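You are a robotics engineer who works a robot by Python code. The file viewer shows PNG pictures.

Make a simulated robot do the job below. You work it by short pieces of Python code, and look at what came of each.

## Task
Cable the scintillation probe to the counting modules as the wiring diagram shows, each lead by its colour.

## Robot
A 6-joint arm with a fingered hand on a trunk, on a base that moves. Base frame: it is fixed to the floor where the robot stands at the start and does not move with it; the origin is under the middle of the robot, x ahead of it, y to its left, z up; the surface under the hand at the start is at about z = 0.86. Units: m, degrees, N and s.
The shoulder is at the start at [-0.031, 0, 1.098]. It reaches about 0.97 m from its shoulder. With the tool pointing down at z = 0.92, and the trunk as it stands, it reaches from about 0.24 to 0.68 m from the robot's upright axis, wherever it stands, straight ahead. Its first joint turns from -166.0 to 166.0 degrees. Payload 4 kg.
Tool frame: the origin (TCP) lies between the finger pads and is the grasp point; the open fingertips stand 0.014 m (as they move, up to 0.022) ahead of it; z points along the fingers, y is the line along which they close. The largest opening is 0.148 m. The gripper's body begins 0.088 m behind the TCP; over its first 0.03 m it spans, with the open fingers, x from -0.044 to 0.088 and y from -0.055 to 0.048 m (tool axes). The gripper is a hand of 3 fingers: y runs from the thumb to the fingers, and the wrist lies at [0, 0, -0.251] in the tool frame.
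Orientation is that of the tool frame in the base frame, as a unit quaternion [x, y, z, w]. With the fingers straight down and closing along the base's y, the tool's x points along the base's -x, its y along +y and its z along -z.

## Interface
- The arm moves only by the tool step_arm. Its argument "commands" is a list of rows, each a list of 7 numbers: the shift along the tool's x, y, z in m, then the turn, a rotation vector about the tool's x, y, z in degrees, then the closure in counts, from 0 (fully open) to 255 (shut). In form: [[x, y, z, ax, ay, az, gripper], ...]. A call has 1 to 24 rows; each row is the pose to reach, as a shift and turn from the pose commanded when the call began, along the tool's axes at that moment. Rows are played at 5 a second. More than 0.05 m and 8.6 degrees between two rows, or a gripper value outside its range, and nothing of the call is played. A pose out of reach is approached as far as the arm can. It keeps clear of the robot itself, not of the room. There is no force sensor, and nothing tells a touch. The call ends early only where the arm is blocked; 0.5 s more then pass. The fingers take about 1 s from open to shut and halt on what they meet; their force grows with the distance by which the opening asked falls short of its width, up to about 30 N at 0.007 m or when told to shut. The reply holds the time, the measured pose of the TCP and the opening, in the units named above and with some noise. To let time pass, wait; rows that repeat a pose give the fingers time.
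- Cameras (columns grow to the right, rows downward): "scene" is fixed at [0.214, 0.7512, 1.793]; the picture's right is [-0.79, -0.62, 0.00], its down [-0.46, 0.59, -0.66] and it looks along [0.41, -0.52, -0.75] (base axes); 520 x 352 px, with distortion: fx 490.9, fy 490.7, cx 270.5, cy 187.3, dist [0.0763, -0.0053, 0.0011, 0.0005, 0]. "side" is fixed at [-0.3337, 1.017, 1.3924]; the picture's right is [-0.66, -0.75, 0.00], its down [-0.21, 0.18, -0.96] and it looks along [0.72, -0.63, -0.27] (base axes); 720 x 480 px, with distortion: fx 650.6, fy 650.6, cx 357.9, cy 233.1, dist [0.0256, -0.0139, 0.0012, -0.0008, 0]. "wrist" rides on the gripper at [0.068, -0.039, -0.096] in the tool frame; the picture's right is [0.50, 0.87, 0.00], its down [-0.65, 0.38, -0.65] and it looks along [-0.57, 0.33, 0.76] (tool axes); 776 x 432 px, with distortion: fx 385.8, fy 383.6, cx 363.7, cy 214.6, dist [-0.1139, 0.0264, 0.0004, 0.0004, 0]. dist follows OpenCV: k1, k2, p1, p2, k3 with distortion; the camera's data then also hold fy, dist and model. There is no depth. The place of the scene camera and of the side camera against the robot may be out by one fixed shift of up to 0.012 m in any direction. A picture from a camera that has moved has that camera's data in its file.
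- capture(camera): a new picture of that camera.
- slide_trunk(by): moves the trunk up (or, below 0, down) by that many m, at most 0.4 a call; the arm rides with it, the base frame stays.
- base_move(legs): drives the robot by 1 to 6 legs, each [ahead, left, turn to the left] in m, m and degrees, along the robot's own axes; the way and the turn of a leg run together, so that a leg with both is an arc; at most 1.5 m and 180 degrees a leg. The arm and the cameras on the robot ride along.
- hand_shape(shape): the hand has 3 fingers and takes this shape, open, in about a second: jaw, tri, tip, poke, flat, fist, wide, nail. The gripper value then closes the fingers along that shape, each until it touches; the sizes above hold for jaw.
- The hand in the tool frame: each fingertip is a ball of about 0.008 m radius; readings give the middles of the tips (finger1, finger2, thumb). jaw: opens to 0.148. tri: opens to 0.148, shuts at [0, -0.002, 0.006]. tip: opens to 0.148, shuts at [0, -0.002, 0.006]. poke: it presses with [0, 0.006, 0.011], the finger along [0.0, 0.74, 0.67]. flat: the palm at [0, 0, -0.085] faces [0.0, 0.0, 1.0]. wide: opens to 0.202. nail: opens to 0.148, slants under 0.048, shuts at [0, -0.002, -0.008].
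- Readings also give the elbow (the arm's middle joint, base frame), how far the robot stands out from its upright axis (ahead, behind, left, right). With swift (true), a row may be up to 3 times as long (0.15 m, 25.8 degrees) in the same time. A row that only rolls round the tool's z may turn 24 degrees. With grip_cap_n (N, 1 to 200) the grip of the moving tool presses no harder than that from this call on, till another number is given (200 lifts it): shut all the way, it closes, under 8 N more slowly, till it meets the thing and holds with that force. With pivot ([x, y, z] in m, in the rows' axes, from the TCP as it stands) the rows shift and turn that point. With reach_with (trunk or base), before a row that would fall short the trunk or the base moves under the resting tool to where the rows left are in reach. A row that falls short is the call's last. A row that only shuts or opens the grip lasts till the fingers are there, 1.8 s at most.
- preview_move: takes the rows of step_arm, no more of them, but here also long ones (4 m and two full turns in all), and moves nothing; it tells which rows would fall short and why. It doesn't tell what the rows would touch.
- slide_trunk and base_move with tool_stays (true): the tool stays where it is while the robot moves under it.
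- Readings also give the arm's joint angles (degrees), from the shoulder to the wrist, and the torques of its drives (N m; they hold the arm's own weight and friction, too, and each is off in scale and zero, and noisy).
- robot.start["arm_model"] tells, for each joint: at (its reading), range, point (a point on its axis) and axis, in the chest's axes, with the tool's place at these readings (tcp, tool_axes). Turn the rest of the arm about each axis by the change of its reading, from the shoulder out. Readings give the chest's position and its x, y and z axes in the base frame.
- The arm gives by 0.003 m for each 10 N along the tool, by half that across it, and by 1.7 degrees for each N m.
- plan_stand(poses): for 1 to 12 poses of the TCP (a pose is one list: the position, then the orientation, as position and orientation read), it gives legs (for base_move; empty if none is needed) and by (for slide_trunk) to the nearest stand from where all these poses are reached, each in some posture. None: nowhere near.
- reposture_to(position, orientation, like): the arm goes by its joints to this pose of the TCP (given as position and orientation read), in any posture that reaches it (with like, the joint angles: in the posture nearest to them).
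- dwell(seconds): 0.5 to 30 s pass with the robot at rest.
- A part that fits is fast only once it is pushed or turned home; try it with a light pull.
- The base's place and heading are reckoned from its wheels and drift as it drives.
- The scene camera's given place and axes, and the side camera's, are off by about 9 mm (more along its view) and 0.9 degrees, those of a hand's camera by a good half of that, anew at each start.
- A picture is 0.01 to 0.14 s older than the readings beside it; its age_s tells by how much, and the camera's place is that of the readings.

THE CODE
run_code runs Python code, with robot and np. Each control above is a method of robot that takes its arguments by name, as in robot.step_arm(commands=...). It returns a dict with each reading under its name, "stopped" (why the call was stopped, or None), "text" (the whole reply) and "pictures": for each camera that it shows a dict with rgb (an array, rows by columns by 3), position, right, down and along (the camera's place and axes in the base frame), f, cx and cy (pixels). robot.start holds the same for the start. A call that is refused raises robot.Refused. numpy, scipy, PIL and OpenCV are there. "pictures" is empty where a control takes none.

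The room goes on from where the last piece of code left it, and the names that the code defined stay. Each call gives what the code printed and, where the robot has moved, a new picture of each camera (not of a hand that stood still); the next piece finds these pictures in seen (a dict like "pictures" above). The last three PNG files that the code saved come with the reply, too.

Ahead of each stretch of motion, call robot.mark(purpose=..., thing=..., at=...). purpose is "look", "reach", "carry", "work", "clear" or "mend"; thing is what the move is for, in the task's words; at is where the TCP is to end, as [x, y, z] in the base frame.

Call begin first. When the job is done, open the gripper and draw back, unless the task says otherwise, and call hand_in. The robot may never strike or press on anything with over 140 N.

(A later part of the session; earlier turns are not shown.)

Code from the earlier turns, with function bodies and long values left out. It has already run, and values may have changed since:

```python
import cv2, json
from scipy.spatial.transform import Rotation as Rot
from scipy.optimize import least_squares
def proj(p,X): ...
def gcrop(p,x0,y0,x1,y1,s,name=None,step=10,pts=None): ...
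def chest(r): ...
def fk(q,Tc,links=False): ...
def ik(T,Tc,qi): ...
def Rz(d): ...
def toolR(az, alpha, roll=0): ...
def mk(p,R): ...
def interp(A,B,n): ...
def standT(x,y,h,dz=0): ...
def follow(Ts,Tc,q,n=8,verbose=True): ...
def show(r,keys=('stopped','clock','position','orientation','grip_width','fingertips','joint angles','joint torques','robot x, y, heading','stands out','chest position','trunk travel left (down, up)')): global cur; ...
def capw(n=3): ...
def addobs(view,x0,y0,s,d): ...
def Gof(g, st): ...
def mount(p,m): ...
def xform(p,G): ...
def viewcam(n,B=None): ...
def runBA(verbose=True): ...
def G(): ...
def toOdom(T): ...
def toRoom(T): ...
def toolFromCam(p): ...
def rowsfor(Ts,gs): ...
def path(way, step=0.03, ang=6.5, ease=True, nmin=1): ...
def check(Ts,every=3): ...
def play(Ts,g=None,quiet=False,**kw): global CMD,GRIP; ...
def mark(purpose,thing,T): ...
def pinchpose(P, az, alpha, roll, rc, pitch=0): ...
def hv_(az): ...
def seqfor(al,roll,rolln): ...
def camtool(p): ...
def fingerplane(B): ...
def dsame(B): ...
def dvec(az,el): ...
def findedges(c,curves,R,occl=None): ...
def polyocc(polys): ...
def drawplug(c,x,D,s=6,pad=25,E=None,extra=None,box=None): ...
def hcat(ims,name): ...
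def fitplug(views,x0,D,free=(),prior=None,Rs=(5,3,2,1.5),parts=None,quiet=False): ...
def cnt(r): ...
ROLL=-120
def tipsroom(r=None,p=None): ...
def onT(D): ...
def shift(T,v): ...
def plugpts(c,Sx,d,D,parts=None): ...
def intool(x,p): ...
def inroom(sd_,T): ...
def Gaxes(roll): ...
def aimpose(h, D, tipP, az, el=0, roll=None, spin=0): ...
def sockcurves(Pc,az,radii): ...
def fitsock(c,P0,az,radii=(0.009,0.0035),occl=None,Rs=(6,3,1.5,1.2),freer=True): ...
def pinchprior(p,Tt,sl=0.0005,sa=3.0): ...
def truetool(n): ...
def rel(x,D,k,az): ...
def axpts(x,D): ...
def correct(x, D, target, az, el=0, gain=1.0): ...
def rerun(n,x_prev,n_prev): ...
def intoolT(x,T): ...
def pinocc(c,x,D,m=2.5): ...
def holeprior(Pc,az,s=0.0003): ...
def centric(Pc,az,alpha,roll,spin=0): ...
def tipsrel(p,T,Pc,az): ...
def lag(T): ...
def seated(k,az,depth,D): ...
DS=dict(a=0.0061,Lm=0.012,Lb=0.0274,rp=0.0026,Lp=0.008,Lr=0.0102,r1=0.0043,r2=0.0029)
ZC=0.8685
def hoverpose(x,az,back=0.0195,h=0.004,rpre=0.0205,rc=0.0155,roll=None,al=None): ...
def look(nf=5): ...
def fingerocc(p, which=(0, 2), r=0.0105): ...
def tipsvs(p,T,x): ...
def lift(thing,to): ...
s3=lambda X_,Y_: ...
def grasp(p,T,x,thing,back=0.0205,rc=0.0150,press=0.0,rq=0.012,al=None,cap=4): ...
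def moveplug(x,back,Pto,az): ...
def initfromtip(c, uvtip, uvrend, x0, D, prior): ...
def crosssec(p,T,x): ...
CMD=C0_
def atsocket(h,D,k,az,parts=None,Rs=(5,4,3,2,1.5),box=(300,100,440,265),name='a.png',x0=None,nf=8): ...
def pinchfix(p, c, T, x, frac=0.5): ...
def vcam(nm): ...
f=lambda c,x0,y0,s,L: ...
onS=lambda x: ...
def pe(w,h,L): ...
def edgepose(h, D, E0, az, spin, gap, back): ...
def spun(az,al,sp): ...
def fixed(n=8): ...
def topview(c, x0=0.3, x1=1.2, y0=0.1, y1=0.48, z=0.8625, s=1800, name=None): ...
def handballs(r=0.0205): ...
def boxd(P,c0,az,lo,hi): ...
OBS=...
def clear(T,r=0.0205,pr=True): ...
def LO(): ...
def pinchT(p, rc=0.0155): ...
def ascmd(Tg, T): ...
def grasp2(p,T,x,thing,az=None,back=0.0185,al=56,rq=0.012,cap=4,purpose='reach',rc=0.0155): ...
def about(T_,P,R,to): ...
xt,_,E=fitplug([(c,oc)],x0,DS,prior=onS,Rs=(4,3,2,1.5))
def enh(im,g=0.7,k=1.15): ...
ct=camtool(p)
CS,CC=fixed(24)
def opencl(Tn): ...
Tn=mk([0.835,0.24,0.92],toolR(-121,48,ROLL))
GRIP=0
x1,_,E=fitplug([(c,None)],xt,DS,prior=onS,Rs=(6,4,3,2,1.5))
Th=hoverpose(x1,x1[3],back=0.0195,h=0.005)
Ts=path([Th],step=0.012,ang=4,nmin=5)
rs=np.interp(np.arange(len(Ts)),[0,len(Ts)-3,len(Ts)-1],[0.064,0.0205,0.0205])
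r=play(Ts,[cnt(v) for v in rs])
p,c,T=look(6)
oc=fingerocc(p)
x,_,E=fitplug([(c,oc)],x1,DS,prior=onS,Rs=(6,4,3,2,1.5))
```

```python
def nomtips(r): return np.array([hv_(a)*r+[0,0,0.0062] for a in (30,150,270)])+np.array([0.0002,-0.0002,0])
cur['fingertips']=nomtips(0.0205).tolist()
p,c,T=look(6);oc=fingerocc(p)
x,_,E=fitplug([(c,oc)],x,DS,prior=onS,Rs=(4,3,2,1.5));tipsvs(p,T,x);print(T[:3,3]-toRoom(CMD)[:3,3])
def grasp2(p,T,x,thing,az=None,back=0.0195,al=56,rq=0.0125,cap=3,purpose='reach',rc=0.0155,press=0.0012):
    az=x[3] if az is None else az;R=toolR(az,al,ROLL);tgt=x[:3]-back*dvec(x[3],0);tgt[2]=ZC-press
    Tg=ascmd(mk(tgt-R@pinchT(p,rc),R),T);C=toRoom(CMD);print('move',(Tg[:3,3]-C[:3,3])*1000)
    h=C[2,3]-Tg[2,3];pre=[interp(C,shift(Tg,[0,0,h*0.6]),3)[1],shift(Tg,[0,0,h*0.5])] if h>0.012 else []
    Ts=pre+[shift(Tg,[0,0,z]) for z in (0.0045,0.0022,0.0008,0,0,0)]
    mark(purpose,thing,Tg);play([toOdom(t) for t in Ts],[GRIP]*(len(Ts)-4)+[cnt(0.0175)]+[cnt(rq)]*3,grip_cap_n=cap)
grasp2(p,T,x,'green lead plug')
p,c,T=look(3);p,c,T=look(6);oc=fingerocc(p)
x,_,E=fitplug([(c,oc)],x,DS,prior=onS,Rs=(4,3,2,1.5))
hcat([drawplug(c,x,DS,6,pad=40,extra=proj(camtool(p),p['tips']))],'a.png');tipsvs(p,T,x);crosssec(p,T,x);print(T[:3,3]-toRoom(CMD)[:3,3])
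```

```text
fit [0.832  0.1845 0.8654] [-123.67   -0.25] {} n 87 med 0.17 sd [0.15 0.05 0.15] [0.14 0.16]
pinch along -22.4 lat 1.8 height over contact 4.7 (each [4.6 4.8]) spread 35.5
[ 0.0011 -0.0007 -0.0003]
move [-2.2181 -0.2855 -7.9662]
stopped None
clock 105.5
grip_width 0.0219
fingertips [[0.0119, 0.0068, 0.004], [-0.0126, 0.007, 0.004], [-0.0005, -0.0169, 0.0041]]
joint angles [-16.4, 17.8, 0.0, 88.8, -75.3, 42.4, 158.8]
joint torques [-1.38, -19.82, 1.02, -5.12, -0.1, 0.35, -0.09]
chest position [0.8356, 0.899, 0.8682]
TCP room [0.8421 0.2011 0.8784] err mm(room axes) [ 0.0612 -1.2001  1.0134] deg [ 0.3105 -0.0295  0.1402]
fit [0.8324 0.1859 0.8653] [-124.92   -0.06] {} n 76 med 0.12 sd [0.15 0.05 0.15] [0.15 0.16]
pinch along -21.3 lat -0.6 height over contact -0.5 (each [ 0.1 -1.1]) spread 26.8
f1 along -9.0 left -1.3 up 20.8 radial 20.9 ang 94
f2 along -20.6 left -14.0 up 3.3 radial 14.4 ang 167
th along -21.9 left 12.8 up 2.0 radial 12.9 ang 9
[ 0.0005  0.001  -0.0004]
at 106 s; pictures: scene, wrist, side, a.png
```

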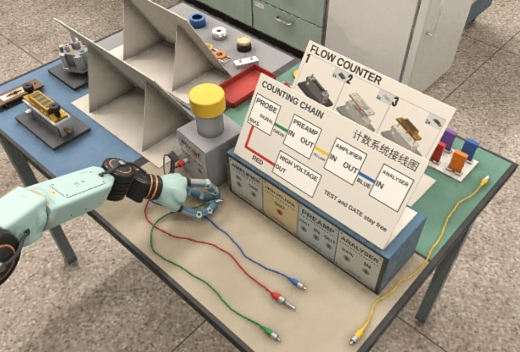

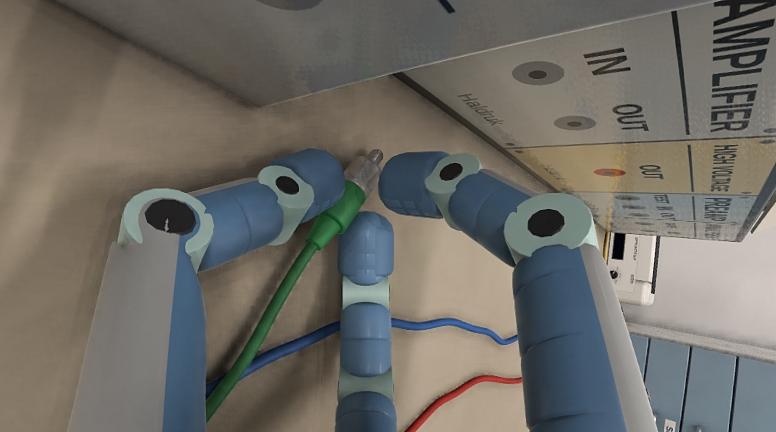

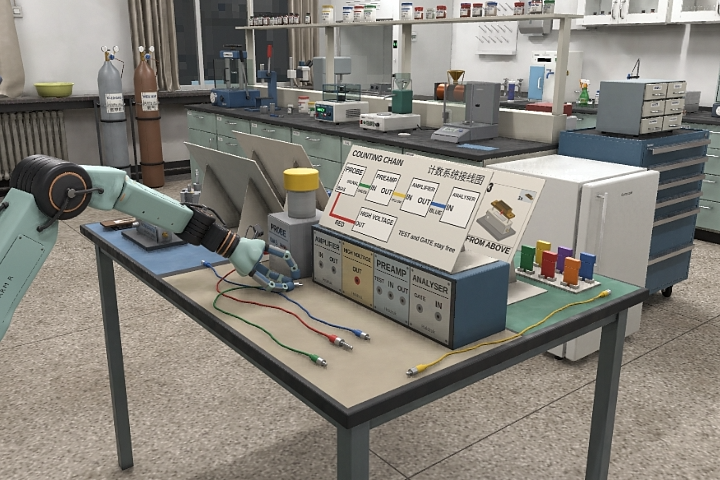

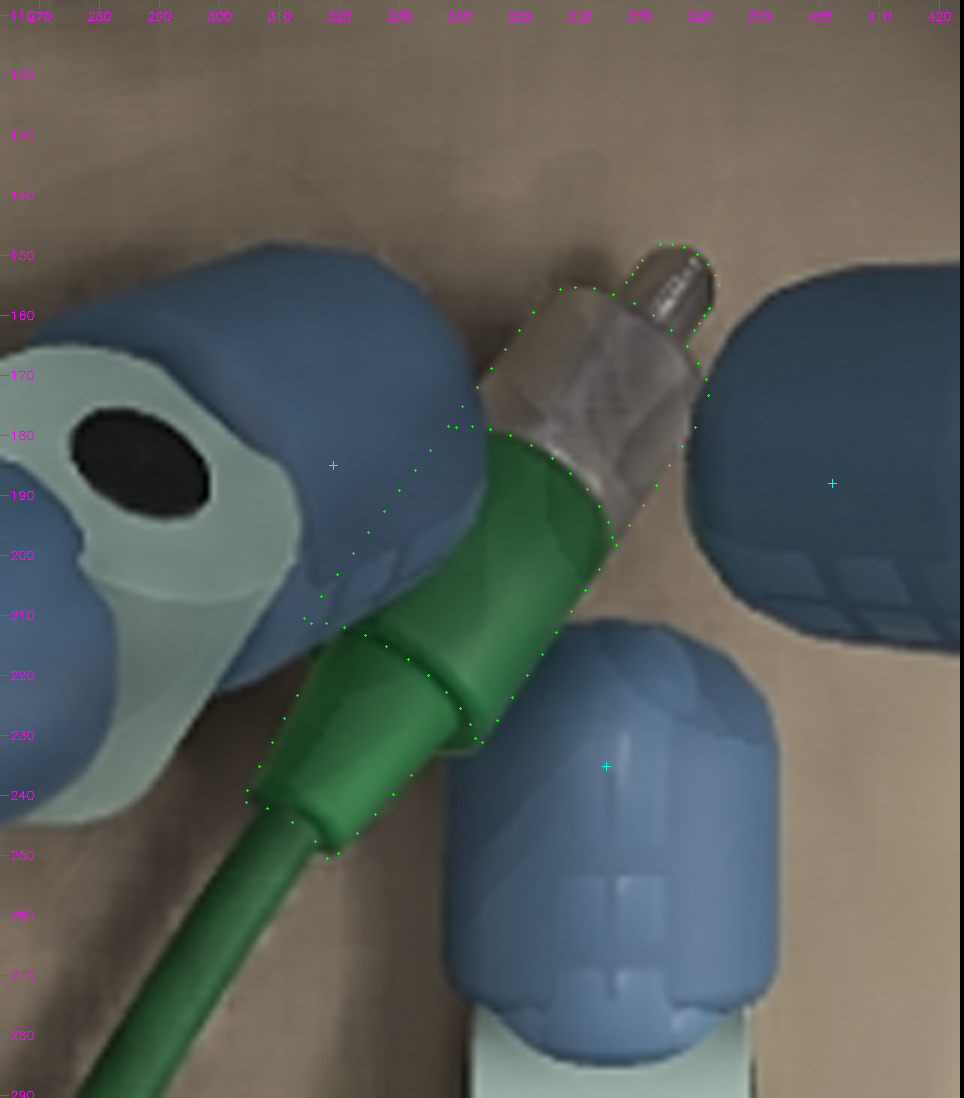

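```python
C=toRoom(CMD);dv=hv_(76)*0.0245
up=shift(C,[0,0,0.0012]);Tg=shift(up,dv)
Ts=[up,up,up]+[shift(up,dv*s) for s in (0.12,0.38,0.68,0.9,1)]
mark('carry','green lead plug',Tg)
h0=intoolT(x,T)
r=play([toOdom(t) for t in Ts],grip_cap_n=4)
p,c,T=look(3);p,c,T=look(6);oc=fingerocc(p)
x,_,E=fitplug([(c,oc)],inroom(h0,T),DS,prior=onS,Rs=(6,4,3,2,1.5))
hcat([drawplug(c,x,DS,6,pad=40,extra=proj(camtool(p),p['tips']))],'a.png');tipsvs(p,T,x);crosssec(p,T,x);print(T[:3,3]-toRoom(CMD)[:3,3])
topview(c,0.78,0.92,0.19,0.30,s=6000,name='b.png');
```

```text
stopped None
clock 107.4
grip_width 0.017
fingertips [[0.0091, 0.0043, 0.0038], [-0.0101, 0.0074, 0.0046], [0.0001, -0.0156, 0.0053]]
joint angles [-17.8, 14.9, 0.0, 93.8, -77.4, 43.3, 162.1]
joint torques [-2.37, -20.64, 1.0, -6.32, -0.3, 0.23, -0.09]
chest position [0.8354, 0.8988, 0.8682]
TCP room [0.8485 0.2242 0.879 ] err mm(room axes) [ 0.5457 -1.81    0.4134] deg [0.3212 0.0233 0.0731]
fit [0.8377 0.2075 0.8652] [-123.48   -0.14] {} n 64 med 0.23 sd [0.16 0.06 0.15] [0.16 0.16]
pinch along -20.7 lat -0.6 height over contact 0.4 (each [ 1.7 -0.9]) spread 25.2
f1 along -12.5 left -0.9 up 18.0 radial 18.0 ang 93
f2 along -20.4 left -13.1 up 5.0 radial 14.0 ang 159
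th along -21.1 left 11.9 up 2.4 radial 12.2 ang 11
[ 0.0001  0.0001 -0.0016]
at 107 s; pictures: scene, wrist, side, a.png, b.png
```

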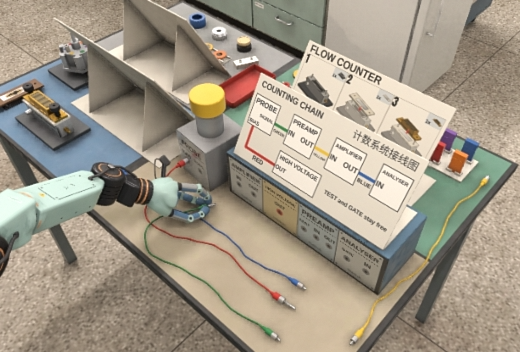

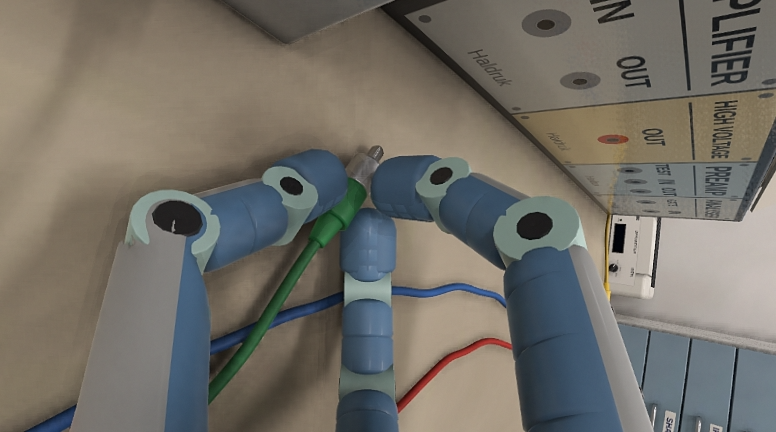

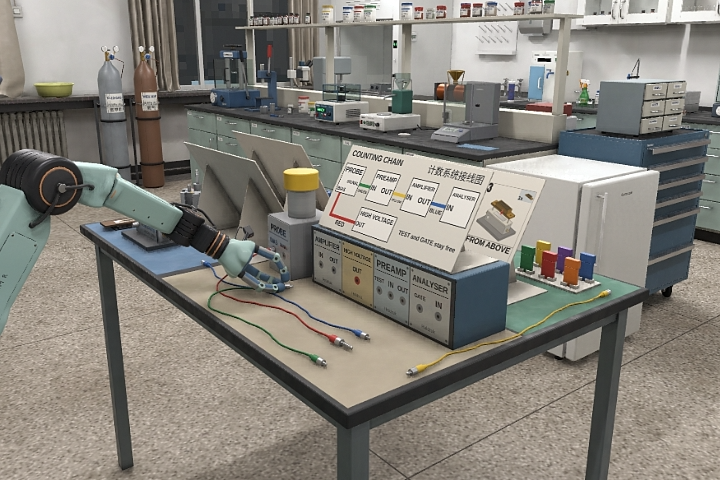

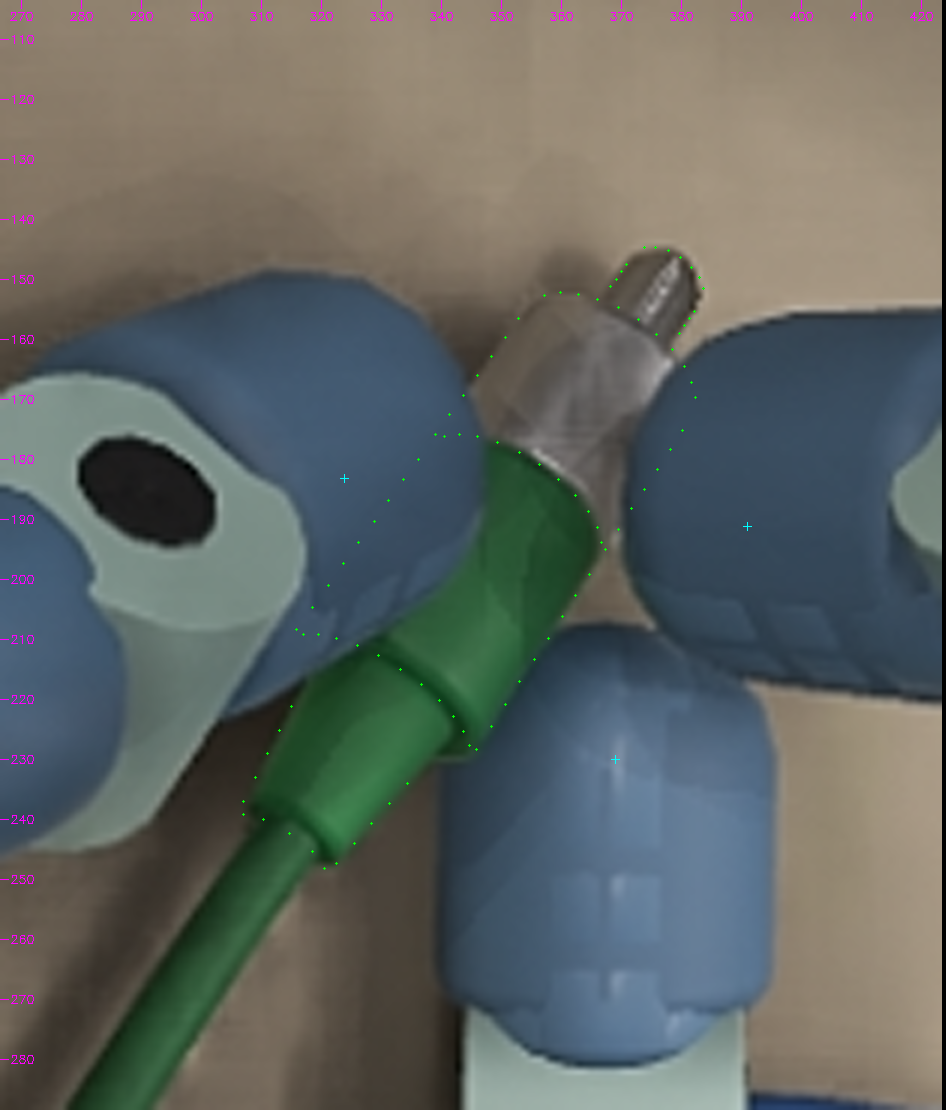

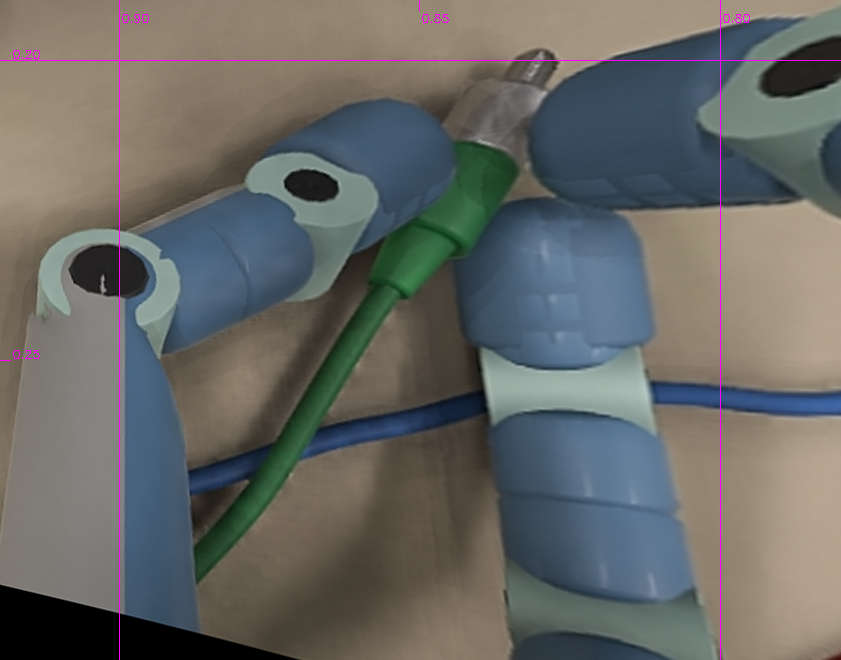

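```python
def leadpts(c,colour,box,z=0.8625,s=4000):
    # centre line of a lead as seen from above, column by column (for leads that run along x)
    x0,x1,y0,y1=box;xs=np.arange(x0,x1,1/s);ys=np.arange(y0,y1,1/s);Xg,Yg=np.meshgrid(xs,ys)
    uv=proj(c,np.c_[Xg.ravel(),Yg.ravel(),np.full(Xg.size,z)]).astype(np.float32).reshape(*Xg.shape,2)
    im=cv2.remap(c['rgb'],uv[...,0],uv[...,1],cv2.INTER_LINEAR).astype(float);R_,G_,B_=im[...,0],im[...,1],im[...,2]
    m={'blue':(B_>1.75*R_)&(B_>1.35*G_),'red':(R_>1.7*G_),'green':(G_>1.4*R_)&(G_>1.25*B_)}[colour];out=[]
    for j in range(0,len(xs),8):
        k=np.nonzero(m[:,j])[0]
        if len(k)>8 and k[-1]-k[0]<32: out.append((xs[j],ys[k].mean(),(k[-1]-k[0]+1)/s))
    return np.array(out)
Lb=leadpts(c,'blue',(0.80,0.89,0.25,0.28));print(np.round(Lb[::2]*1000,1).tolist())
Pm=x[:3]-0.0207*dvec(x[3],0);Pm[2]=(T[:3,:3]@np.array(p['tips'])[LO()].mean(0)+T[:3,3])[2];print(Pm)
sel=(Lb[:,0]>0.84)&(Lb[:,0]<0.885);k_,b_=np.polyfit(Lb[sel,0],Lb[sel,1],1);print(np.degrees(np.arctan(k_)),k_*0.857+b_)
def pitchR(az,deg): return Rot.from_rotvec(np.cross([0,0,1.],hv_(az))*np.radians(deg)).as_matrix()   # + is nose down
Pb=np.array([0.857,k_*0.857+b_-0.0005,Pm[2]+0.0052]);Rb=Rz(-8)@pitchR(x[3],8)
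C=toRoom(CMD);off=C[:3,3]-T[:3,3]
def pose(s,h,sr,sp): return shift(about(T,Pm,Rz(-8*sr)@pitchR(x[3],8*sp),np.r_[Pm[:2]+(Pb-Pm)[:2]*s,Pm[2]+h]),off)
Ts=[pose(0.02,0.0035,0.1,0.6),pose(0.22,0.0065,0.35,1),pose(0.58,0.007,0.7,1),pose(0.9,0.0068,0.95,1),pose(1,0.0052,1,1)]
Ts=[mk(t[:3,3],t[:3,:3]@T[:3,:3].T@C[:3,:3]) for t in Ts]
check([toOdom(t) for t in Ts],1)
```

```text
[[800.0, 256.2, 3.2], [804.0, 255.7, 3.2], [808.0, 255.5, 3.2], [840.0, 257.0, 3.2], [844.0, 258.2, 3.8], [848.0, 259.2, 3.8], [852.0, 260.2, 3.8], [856.0, 261.0, 3.8], [860.0, 261.7, 3.8], [864.0, 262.7, 3.8], [868.0, 264.7, 2.2], [880.0, 267.9, 4.0], [884.0, 269.2, 4.2], [888.0, 270.4, 4.0]]
[0.8491 0.2248 0.8689]
15.171991631598278 0.2614408610520923
0 [0.8478 0.2262 0.8821] [-17.  15.  90. -67.  44. 153.] 0.0 
1 [0.8491 0.2331 0.8851] [-17.  15.  88. -61.  47. 148.] 0.0 
2 [0.852  0.2462 0.8856] [-19.  14.  89. -61.  50. 151.] 0.0 
3 [0.8545 0.2579 0.8854] [-20.  13.  91. -62.  52. 154.] 0.0 
4 [0.8553 0.2615 0.8838] [-20.  13.  91. -62.  52. 155.] 0.0
at 107 s; pictures: none, as the robot has not moved
```

```python
mark('carry','green lead plug',Ts[-1]);h0=intoolT(x,T)
r=play([toOdom(t) for t in Ts])
p,c,T=look(3);p,c,T=look(6);oc=fingerocc(p)
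x,_,E=fitplug([(c,oc)],inroom(h0,T),DS,prior=pinchprior(p,T,sa=5)[0],Rs=(6,4,3,2,1.5))
hcat([drawplug(c,x,DS,6,pad=50,extra=proj(camtool(p),p['tips']))],'a.png');tipsvs(p,T,x);crosssec(p,T,x);print(T[:3,3]-toRoom(CMD)[:3,3])
topview(c,0.78,0.92,0.21,0.32,s=6000,name='b.png');
```

```text
stopped None
clock 108.9
grip_width 0.0107
fingertips [[0.0095, 0.0068, 0.0051], [-0.0089, 0.0055, 0.0055], [0.0, -0.0122, 0.0054]]
joint angles [-20.0, 13.4, 0.0, 91.0, -62.4, 51.9, 155.1]
joint torques [-2.37, -19.63, 1.0, -6.25, -0.34, 0.22, -0.12]
chest position [0.8355, 0.8989, 0.8682]
TCP room [0.8541 0.2604 0.883 ] err mm(room axes) [-1.2555 -1.1379 -0.7846] deg [0.05   0.4194 0.2594]
fit [0.8441 0.2452 0.8678] [-129.39   -7.58] {} n 24 med 0.14 sd [0.38 0.12 0.41] [0.7  0.83]
pinch along -19.6 lat -0.5 height over contact 6.2 (each [6.6 5.8]) spread 19.8
f1 along -11.0 left -2.9 up 18.6 radial 18.8 ang 99
f2 along -20.4 left -10.4 up 4.6 radial 11.4 ang 156
th along -20.2 left 9.4 up 3.9 radial 10.1 ang 23
[ 0.0006 -0.0001 -0.0013]
at 109 s; pictures: scene, wrist, side, a.png, b.png
```

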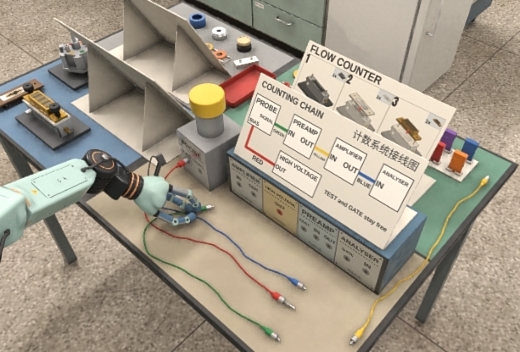

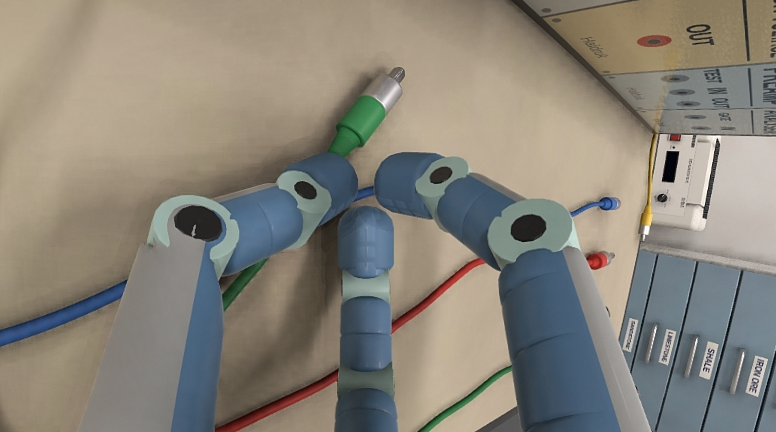

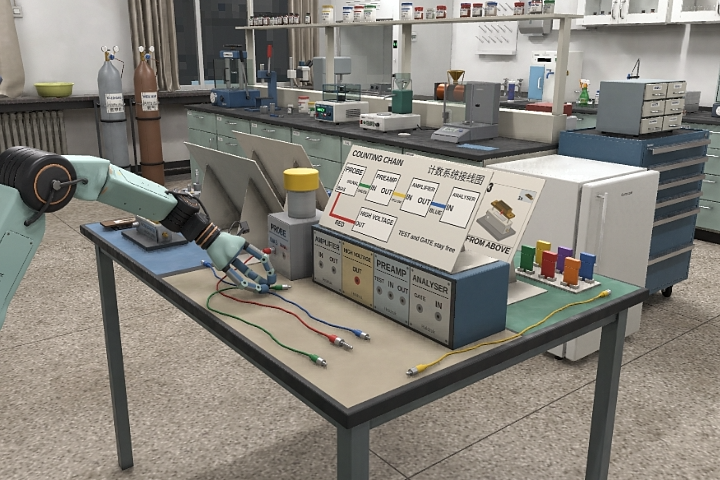

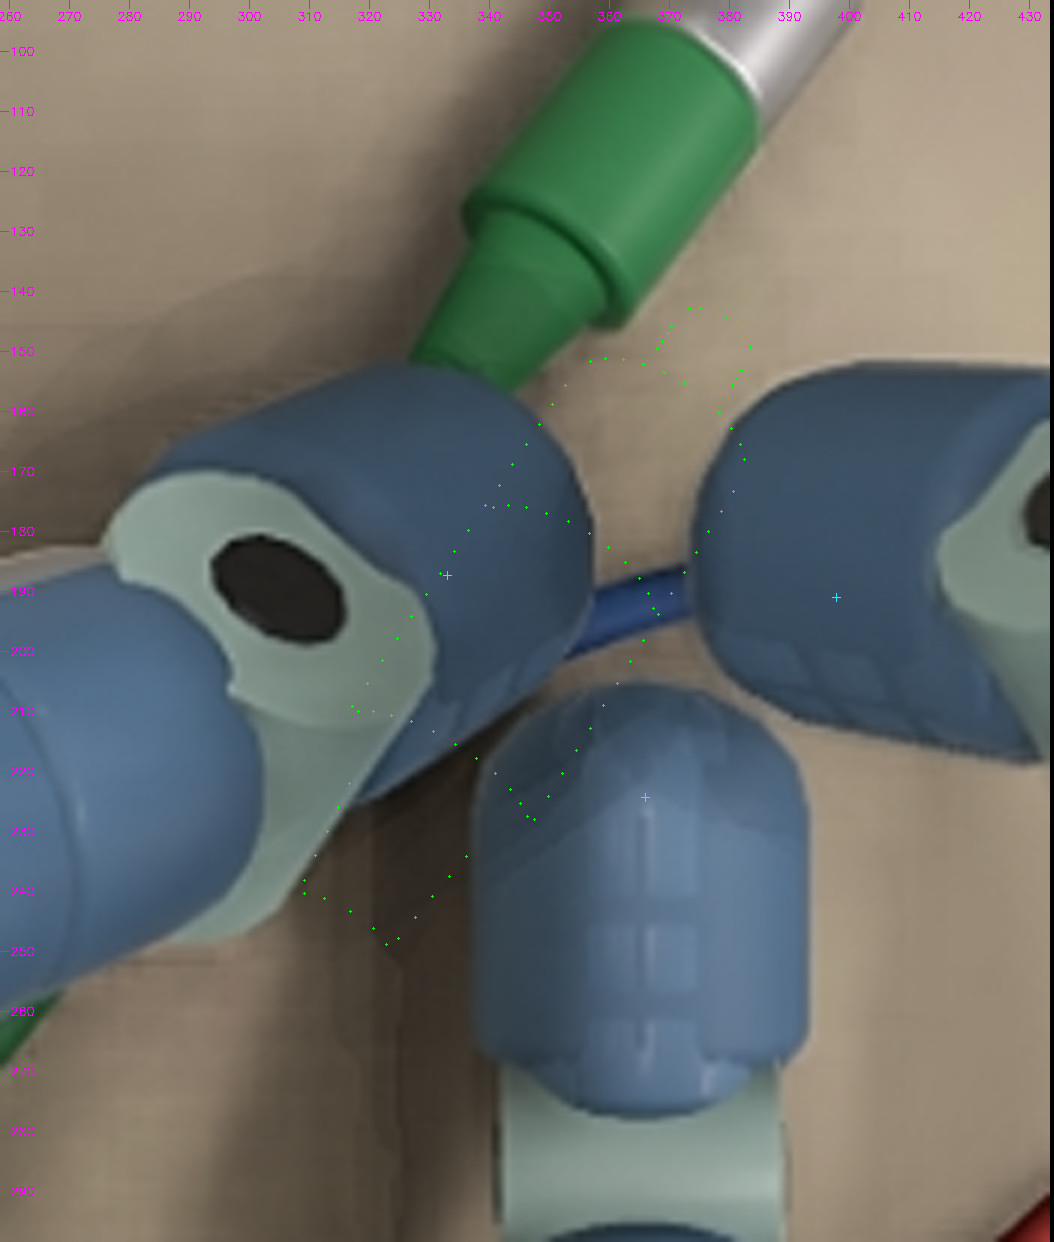

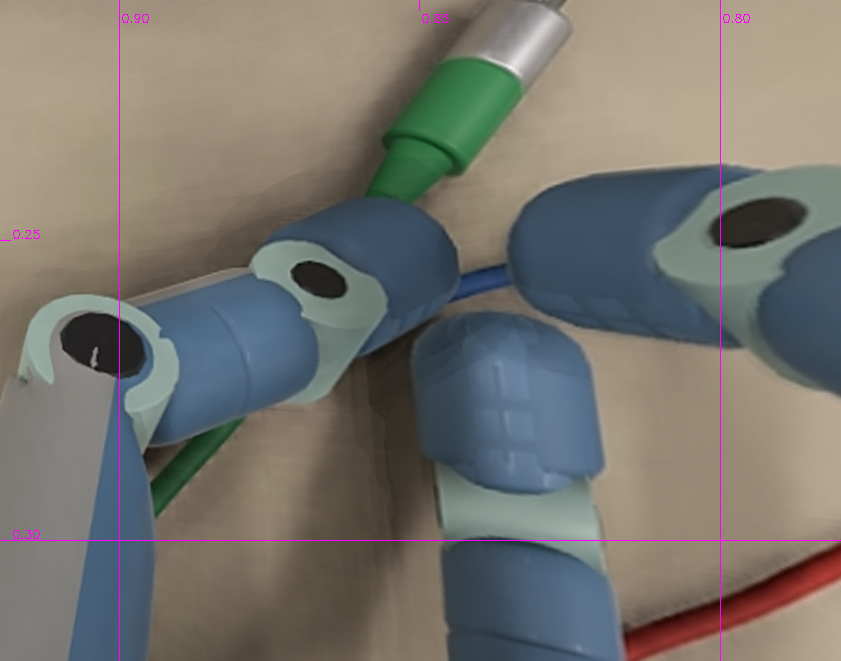

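```python
x0=initfromtip(c,(399,72),(334,157),xt,DS,onS)
xt,_,E=fitplug([(c,oc)],x0,DS,prior=onS,Rs=(4,3,2,1.5))
hcat([drawplug(c,xt,DS,5,pad=30)],'b.png')
AL=44
Th=hoverpose(xt,xt[3],back=0.0195,h=0.0075,al=44);C=toRoom(CMD)
Ts=[shift(C,[0,0,0.007]),shift(interp(C,Th,10)[2],[0,0,0.009]),shift(interp(C,Th,10)[6],[0,0,0.006]),shift(Th,[0,0,0.002]),Th]
clear(Th);mark('mend','green lead plug',Th)
r=play([toOdom(t) for t in Ts],[GRIP,cnt(0.0205),cnt(0.0205),cnt(0.0205),cnt(0.0205)])
p,c,T=look(3);p,c,T=look(6);oc=fingerocc(p)
x,_,E=fitplug([(c,oc)],xt,DS,prior=onS,Rs=(6,4,3,2,1.5))
hcat([drawplug(c,x,DS,6,pad=50,extra=proj(camtool(p),p['tips']))],'a.png');tipsvs(p,T,x);print(T[:3,3]-toRoom(CMD)[:3,3])
```

```text
fit [0.8354 0.2147 0.8655] [-127.98    0.1 ] {} n 97 med 0.11 sd [0.15 0.06 0.16] [0.12 0.16]
{'table': (8.0, 59.5)}
stopped None
clock 110.8
grip_width 0.0246
fingertips [[0.0182, 0.0104, 0.0059], [-0.0185, 0.0099, 0.0061], [-0.0003, -0.0173, 0.0051]]
joint angles [-16.2, 16.3, 0.0, 82.6, -51.8, 48.8, 140.1]
joint torques [-1.1, -18.3, 1.03, -4.79, -0.21, -0.1, -0.03]
chest position [0.8356, 0.8993, 0.8682]
TCP room [0.8479 0.2269 0.8893] err mm(room axes) [ 1.3304 -2.0268  1.8637] deg [ 0.2069 -0.0117  0.244 ]
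fit [0.835  0.2112 0.8655] [-127.9   -0. ] {} n 14 med 0.02 sd [0.16 0.11 0.19] [0.36 0.2 ]
pinch along -24.6 lat -0.7 height over contact 9.2 (each [ 8.  10.4]) spread 32.7
[ 0.002  -0.0013  0.0012]
at 111 s; pictures: scene, wrist, side, b.png, a.png
```

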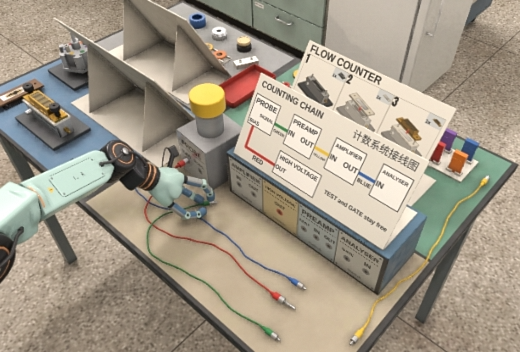

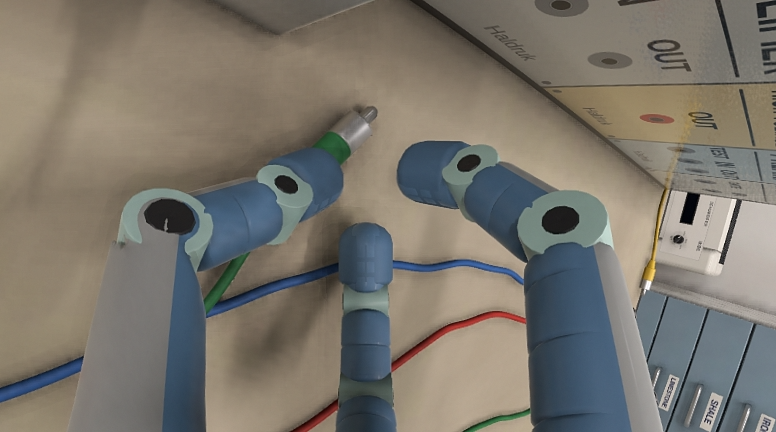

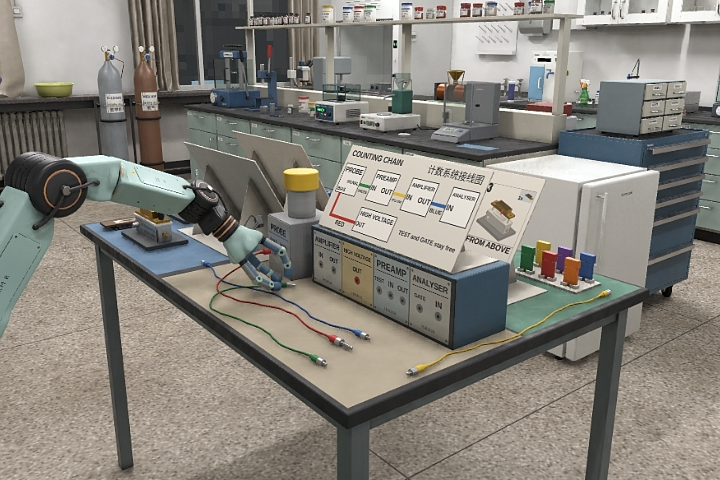

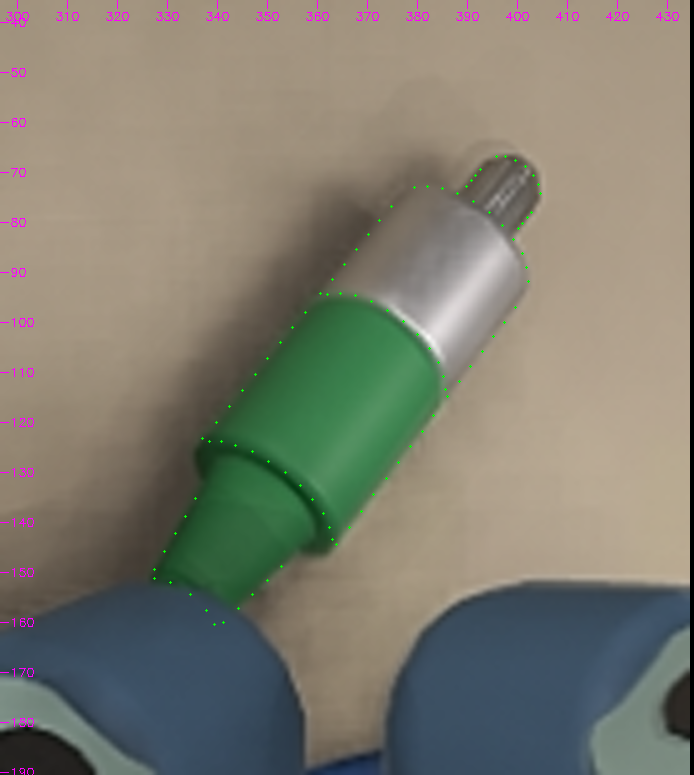

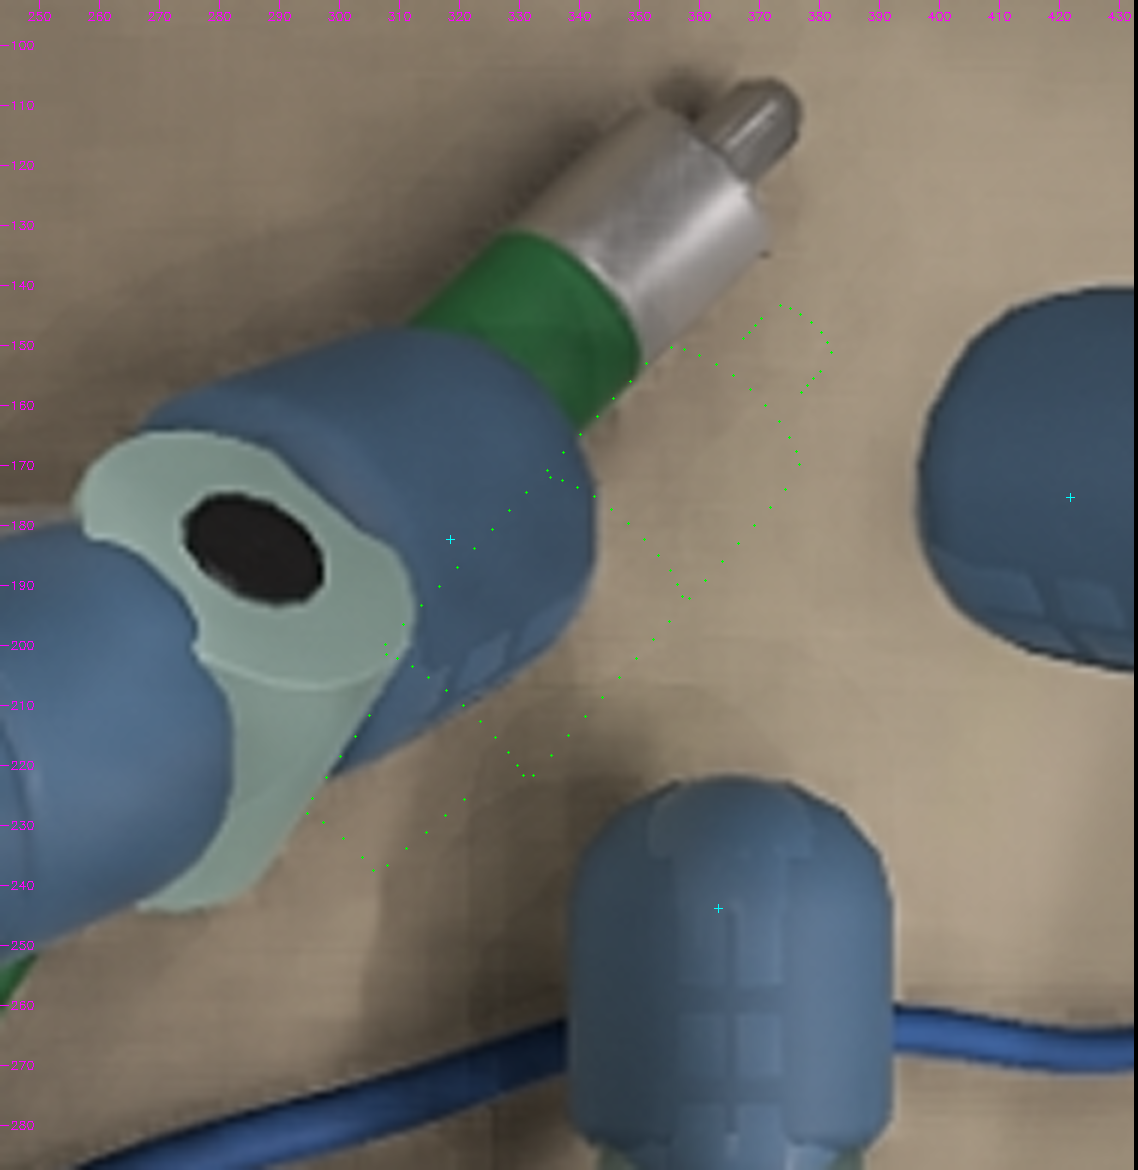

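```python
x0=x.copy()
def f_(v):
    d=dvec(v[3],v[4]);q=proj(c,[v[:3]+d*DS['Lp'],v[:3]-d*DS['Lm']]);return np.r_[q[0]-(371.5,111.5),q[1]-(336,147),onS(v)]
x0=least_squares(f_,x0,x_scale=[1e-3]*3+[1,1]).x;print(x0)
x,_,E=fitplug([(c,oc)],x0,DS,prior=onS,Rs=(5,4,3,2,1.5))
hcat([drawplug(c,x,DS,6,pad=30,extra=proj(camtool(p),p['tips']))],'a.png');tipsvs(p,T,x);crosssec(p,T,x)
topview(c,0.78,0.92,0.18,0.30,s=6000,name='b.png');
```

```text
[   0.8414    0.1981    0.8655 -128.4826    0.0172]
fit [0.8407 0.1972 0.8654] [-129.92   -0.02] {} n 63 med 0.15 sd [0.14 0.05 0.18] [0.2  0.18]
pinch along -31.6 lat -15.0 height over contact 9.2 (each [ 8.  10.4]) spread 32.7
f1 along -9.2 left -12.8 up 33.6 radial 35.9 ang 111
f2 along -31.5 left -31.3 up 11.0 radial 33.2 ang 161
th along -31.7 left 1.4 up 13.5 radial 13.6 ang 84
at 111 s; pictures: a.png, b.png
```

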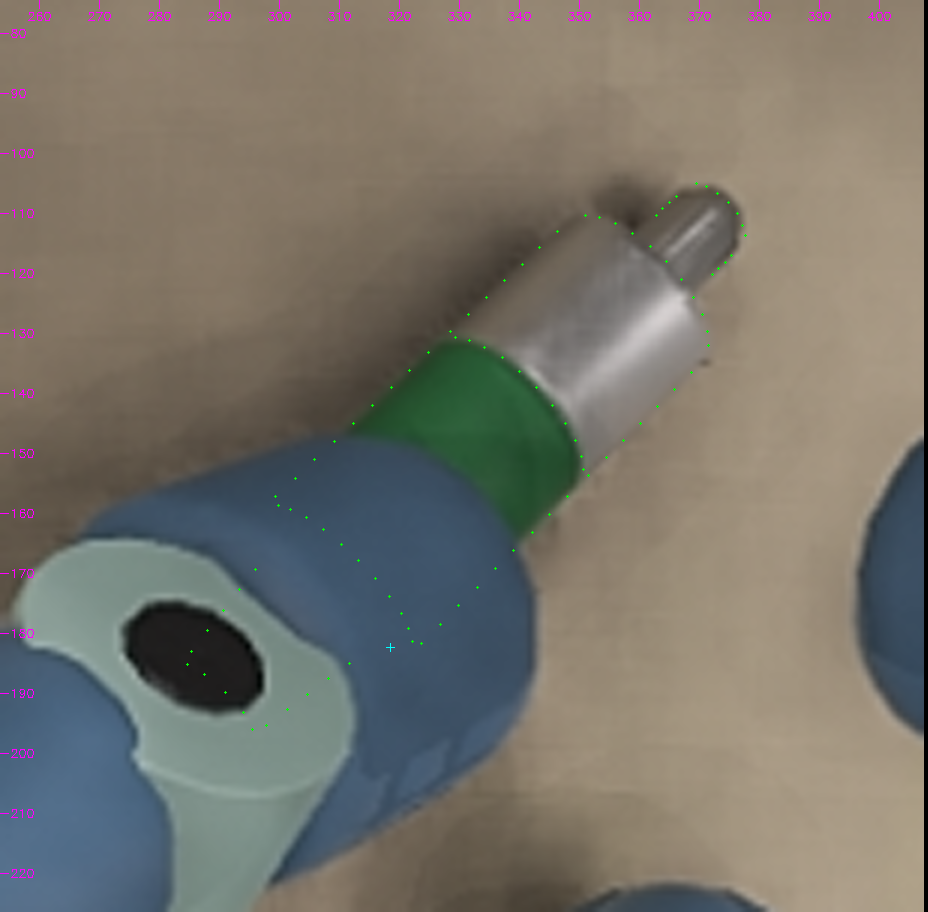

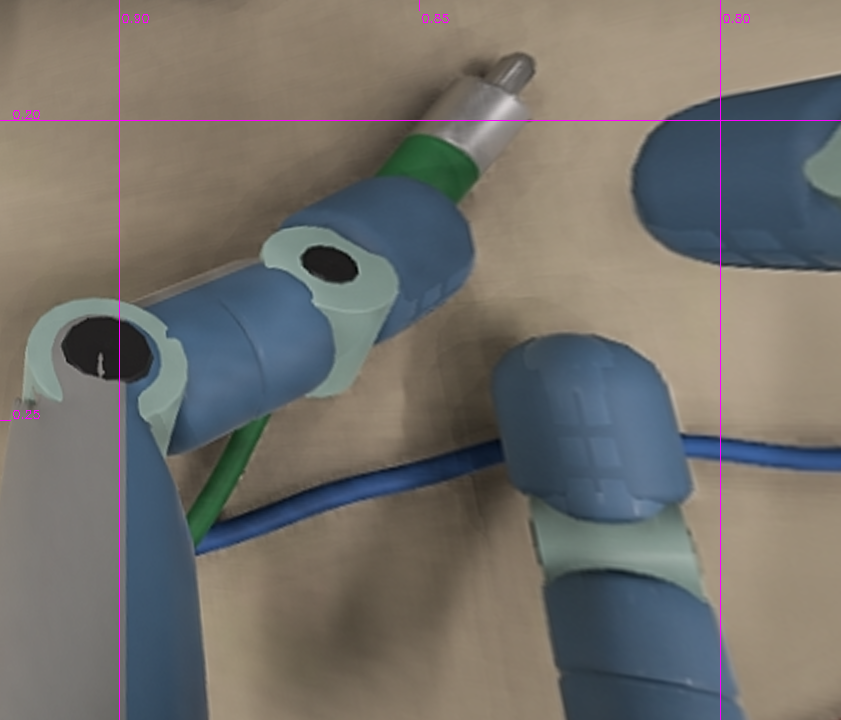

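```python
Th=ascmd(hoverpose(x,-126,back=0.0195,h=0.009,al=46),T);C=toRoom(CMD);clear(Th)
Ts=[shift(C,[0,0,0.006]),shift(interp(C,Th,10)[0],[0,0,0.010]),shift(interp(C,Th,10)[6],[0,0,0.009]),shift(Th,[0,0,0.004]),Th]
mark('mend','green lead plug',Th)
r=play([toOdom(t) for t in Ts],grip_cap_n=1.5)
p,c,T=look(3);p,c,T=look(6);oc=fingerocc(p)
x,_,E=fitplug([(c,oc)],x,DS,prior=onS,Rs=(9,6,4,3,2,1.5))
hcat([drawplug(c,x,DS,6,pad=50,extra=proj(camtool(p),p['tips']))],'a.png');tipsvs(p,T,x);print(T[:3,3]-toRoom(CMD)[:3,3])
```

```text
{'probe': (23.1, 19.5), 'table': (8.1, 56.5)}
stopped None
clock 112.3
grip_width 0.0242
fingertips [[0.0182, 0.0104, 0.0059], [-0.0162, 0.0128, 0.0066], [0.0004, -0.0205, 0.0054]]
joint angles [-16.2, 17.9, 0.0, 80.9, -54.2, 47.7, 139.8]
joint torques [-2.67, -20.26, 0.97, -5.77, -0.14, -0.37, 0.02]
chest position [0.8354, 0.8991, 0.8682]
TCP room [0.8508 0.2123 0.8885] err mm(room axes) [ 0.2887 -0.3157  0.6881] deg [ 0.121  -0.0736 -0.0665]
fit [0.8427 0.1955 0.8655] [-126.63   -0.01] {} n 30 med 0.14 sd [0.17 0.09 0.2 ] [0.3 0.2]
pinch along -20.4 lat -3.4 height over contact 9.2 (each [9.8 8.7]) spread 37.2
[ 0.0011 -0.0005  0.0004]
at 112 s; pictures: scene, wrist, side, a.png
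```

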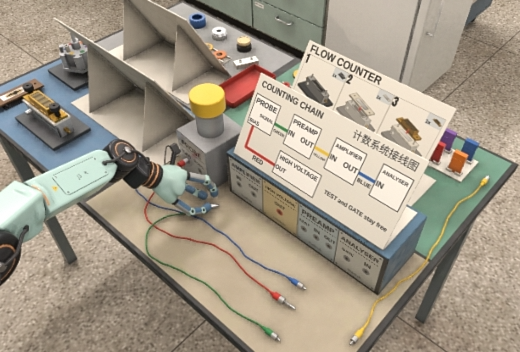

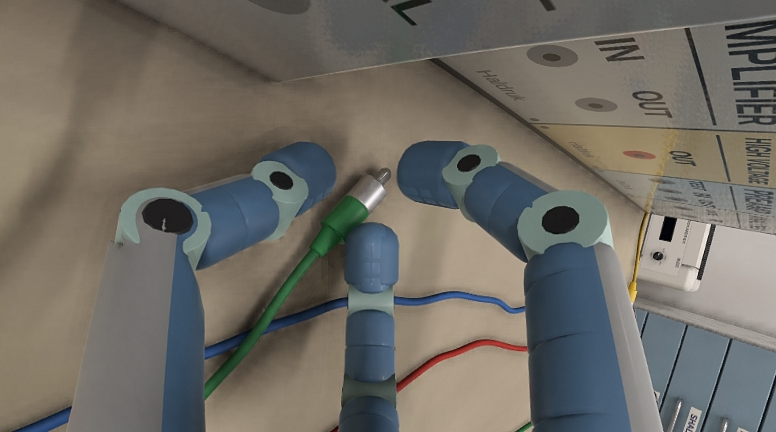

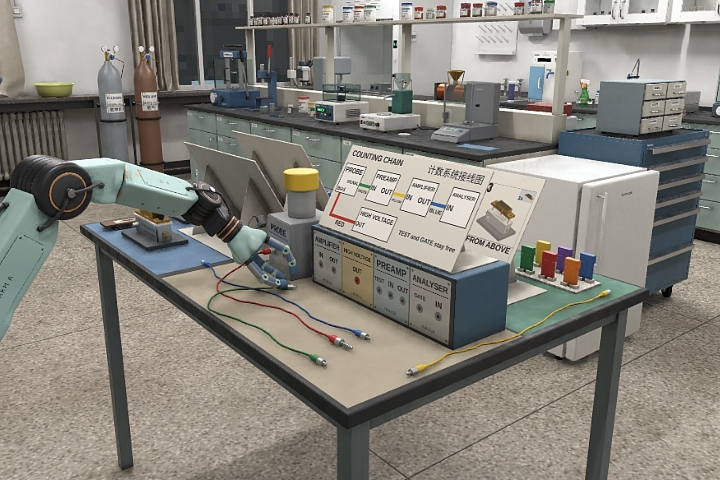

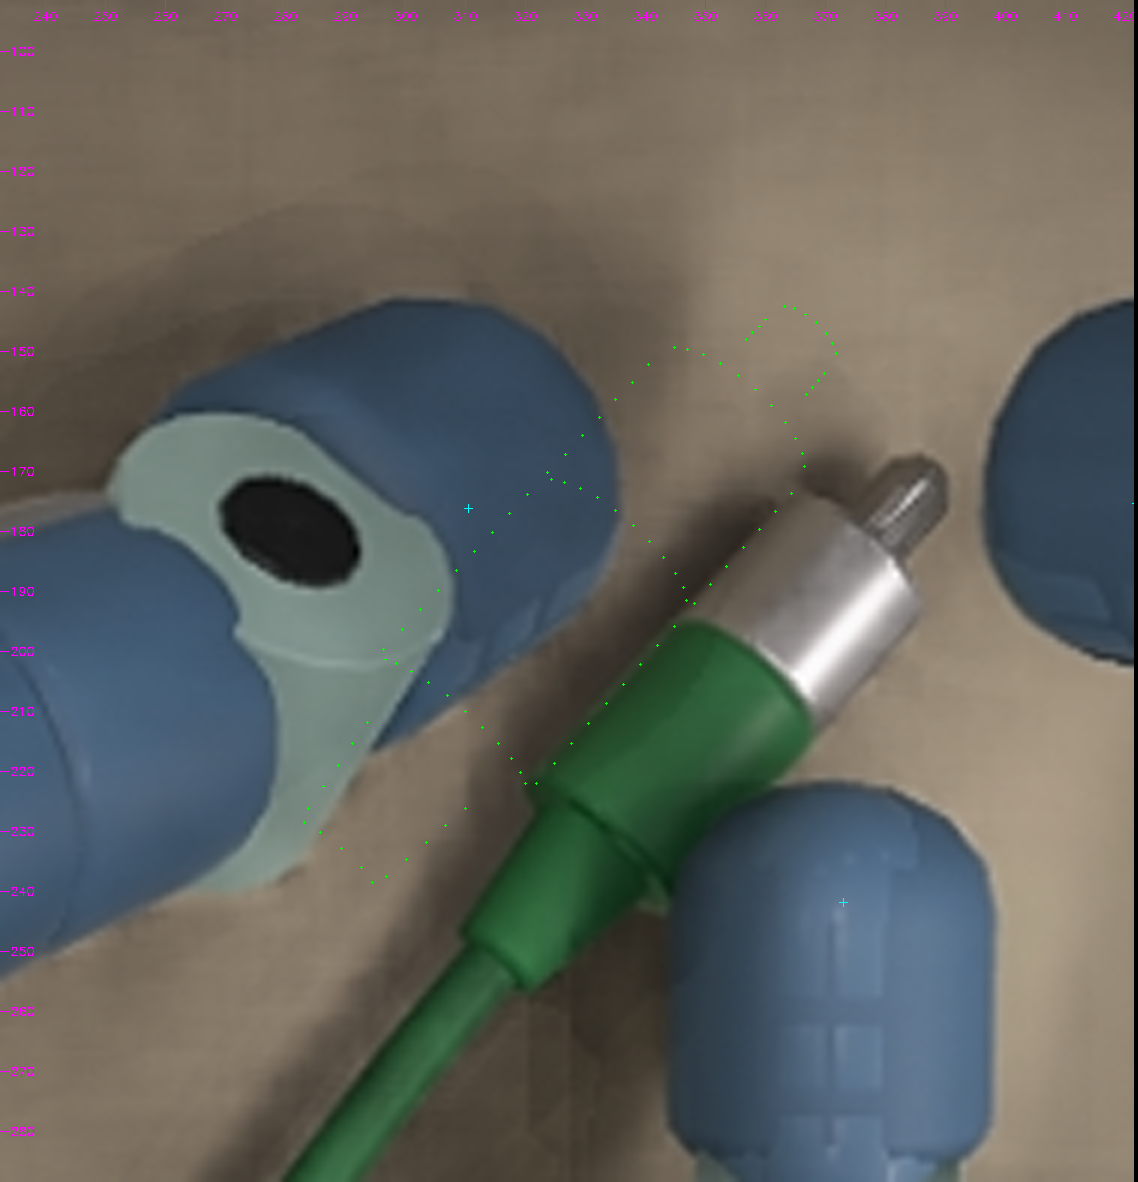

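```python
x0=initfromtip(c,(385.5,172),(315,251),x,DS,onS)
x,_,E=fitplug([(c,oc)],x0,DS,prior=onS,Rs=(4,3,2,1.5))
hcat([drawplug(c,x,DS,6,pad=30,extra=proj(camtool(p),p['tips']))],'a.png');tipsvs(p,T,x);crosssec(p,T,x)
```

```text
fit [0.8294 0.2028 0.865 ] [-128.47   -0.2 ] {} n 99 med 0.25 sd [0.13 0.04 0.15] [0.16 0.18]
pinch along -22.9 lat 10.8 height over contact 9.2 (each [9.8 8.7]) spread 37.2
f1 along -2.5 left 12.6 up 34.2 radial 36.4 ang 70
f2 along -20.9 left -7.6 up 13.2 radial 15.2 ang 120
th along -25.0 left 29.3 up 12.1 radial 31.7 ang 22
at 112 s; pictures: a.png
```

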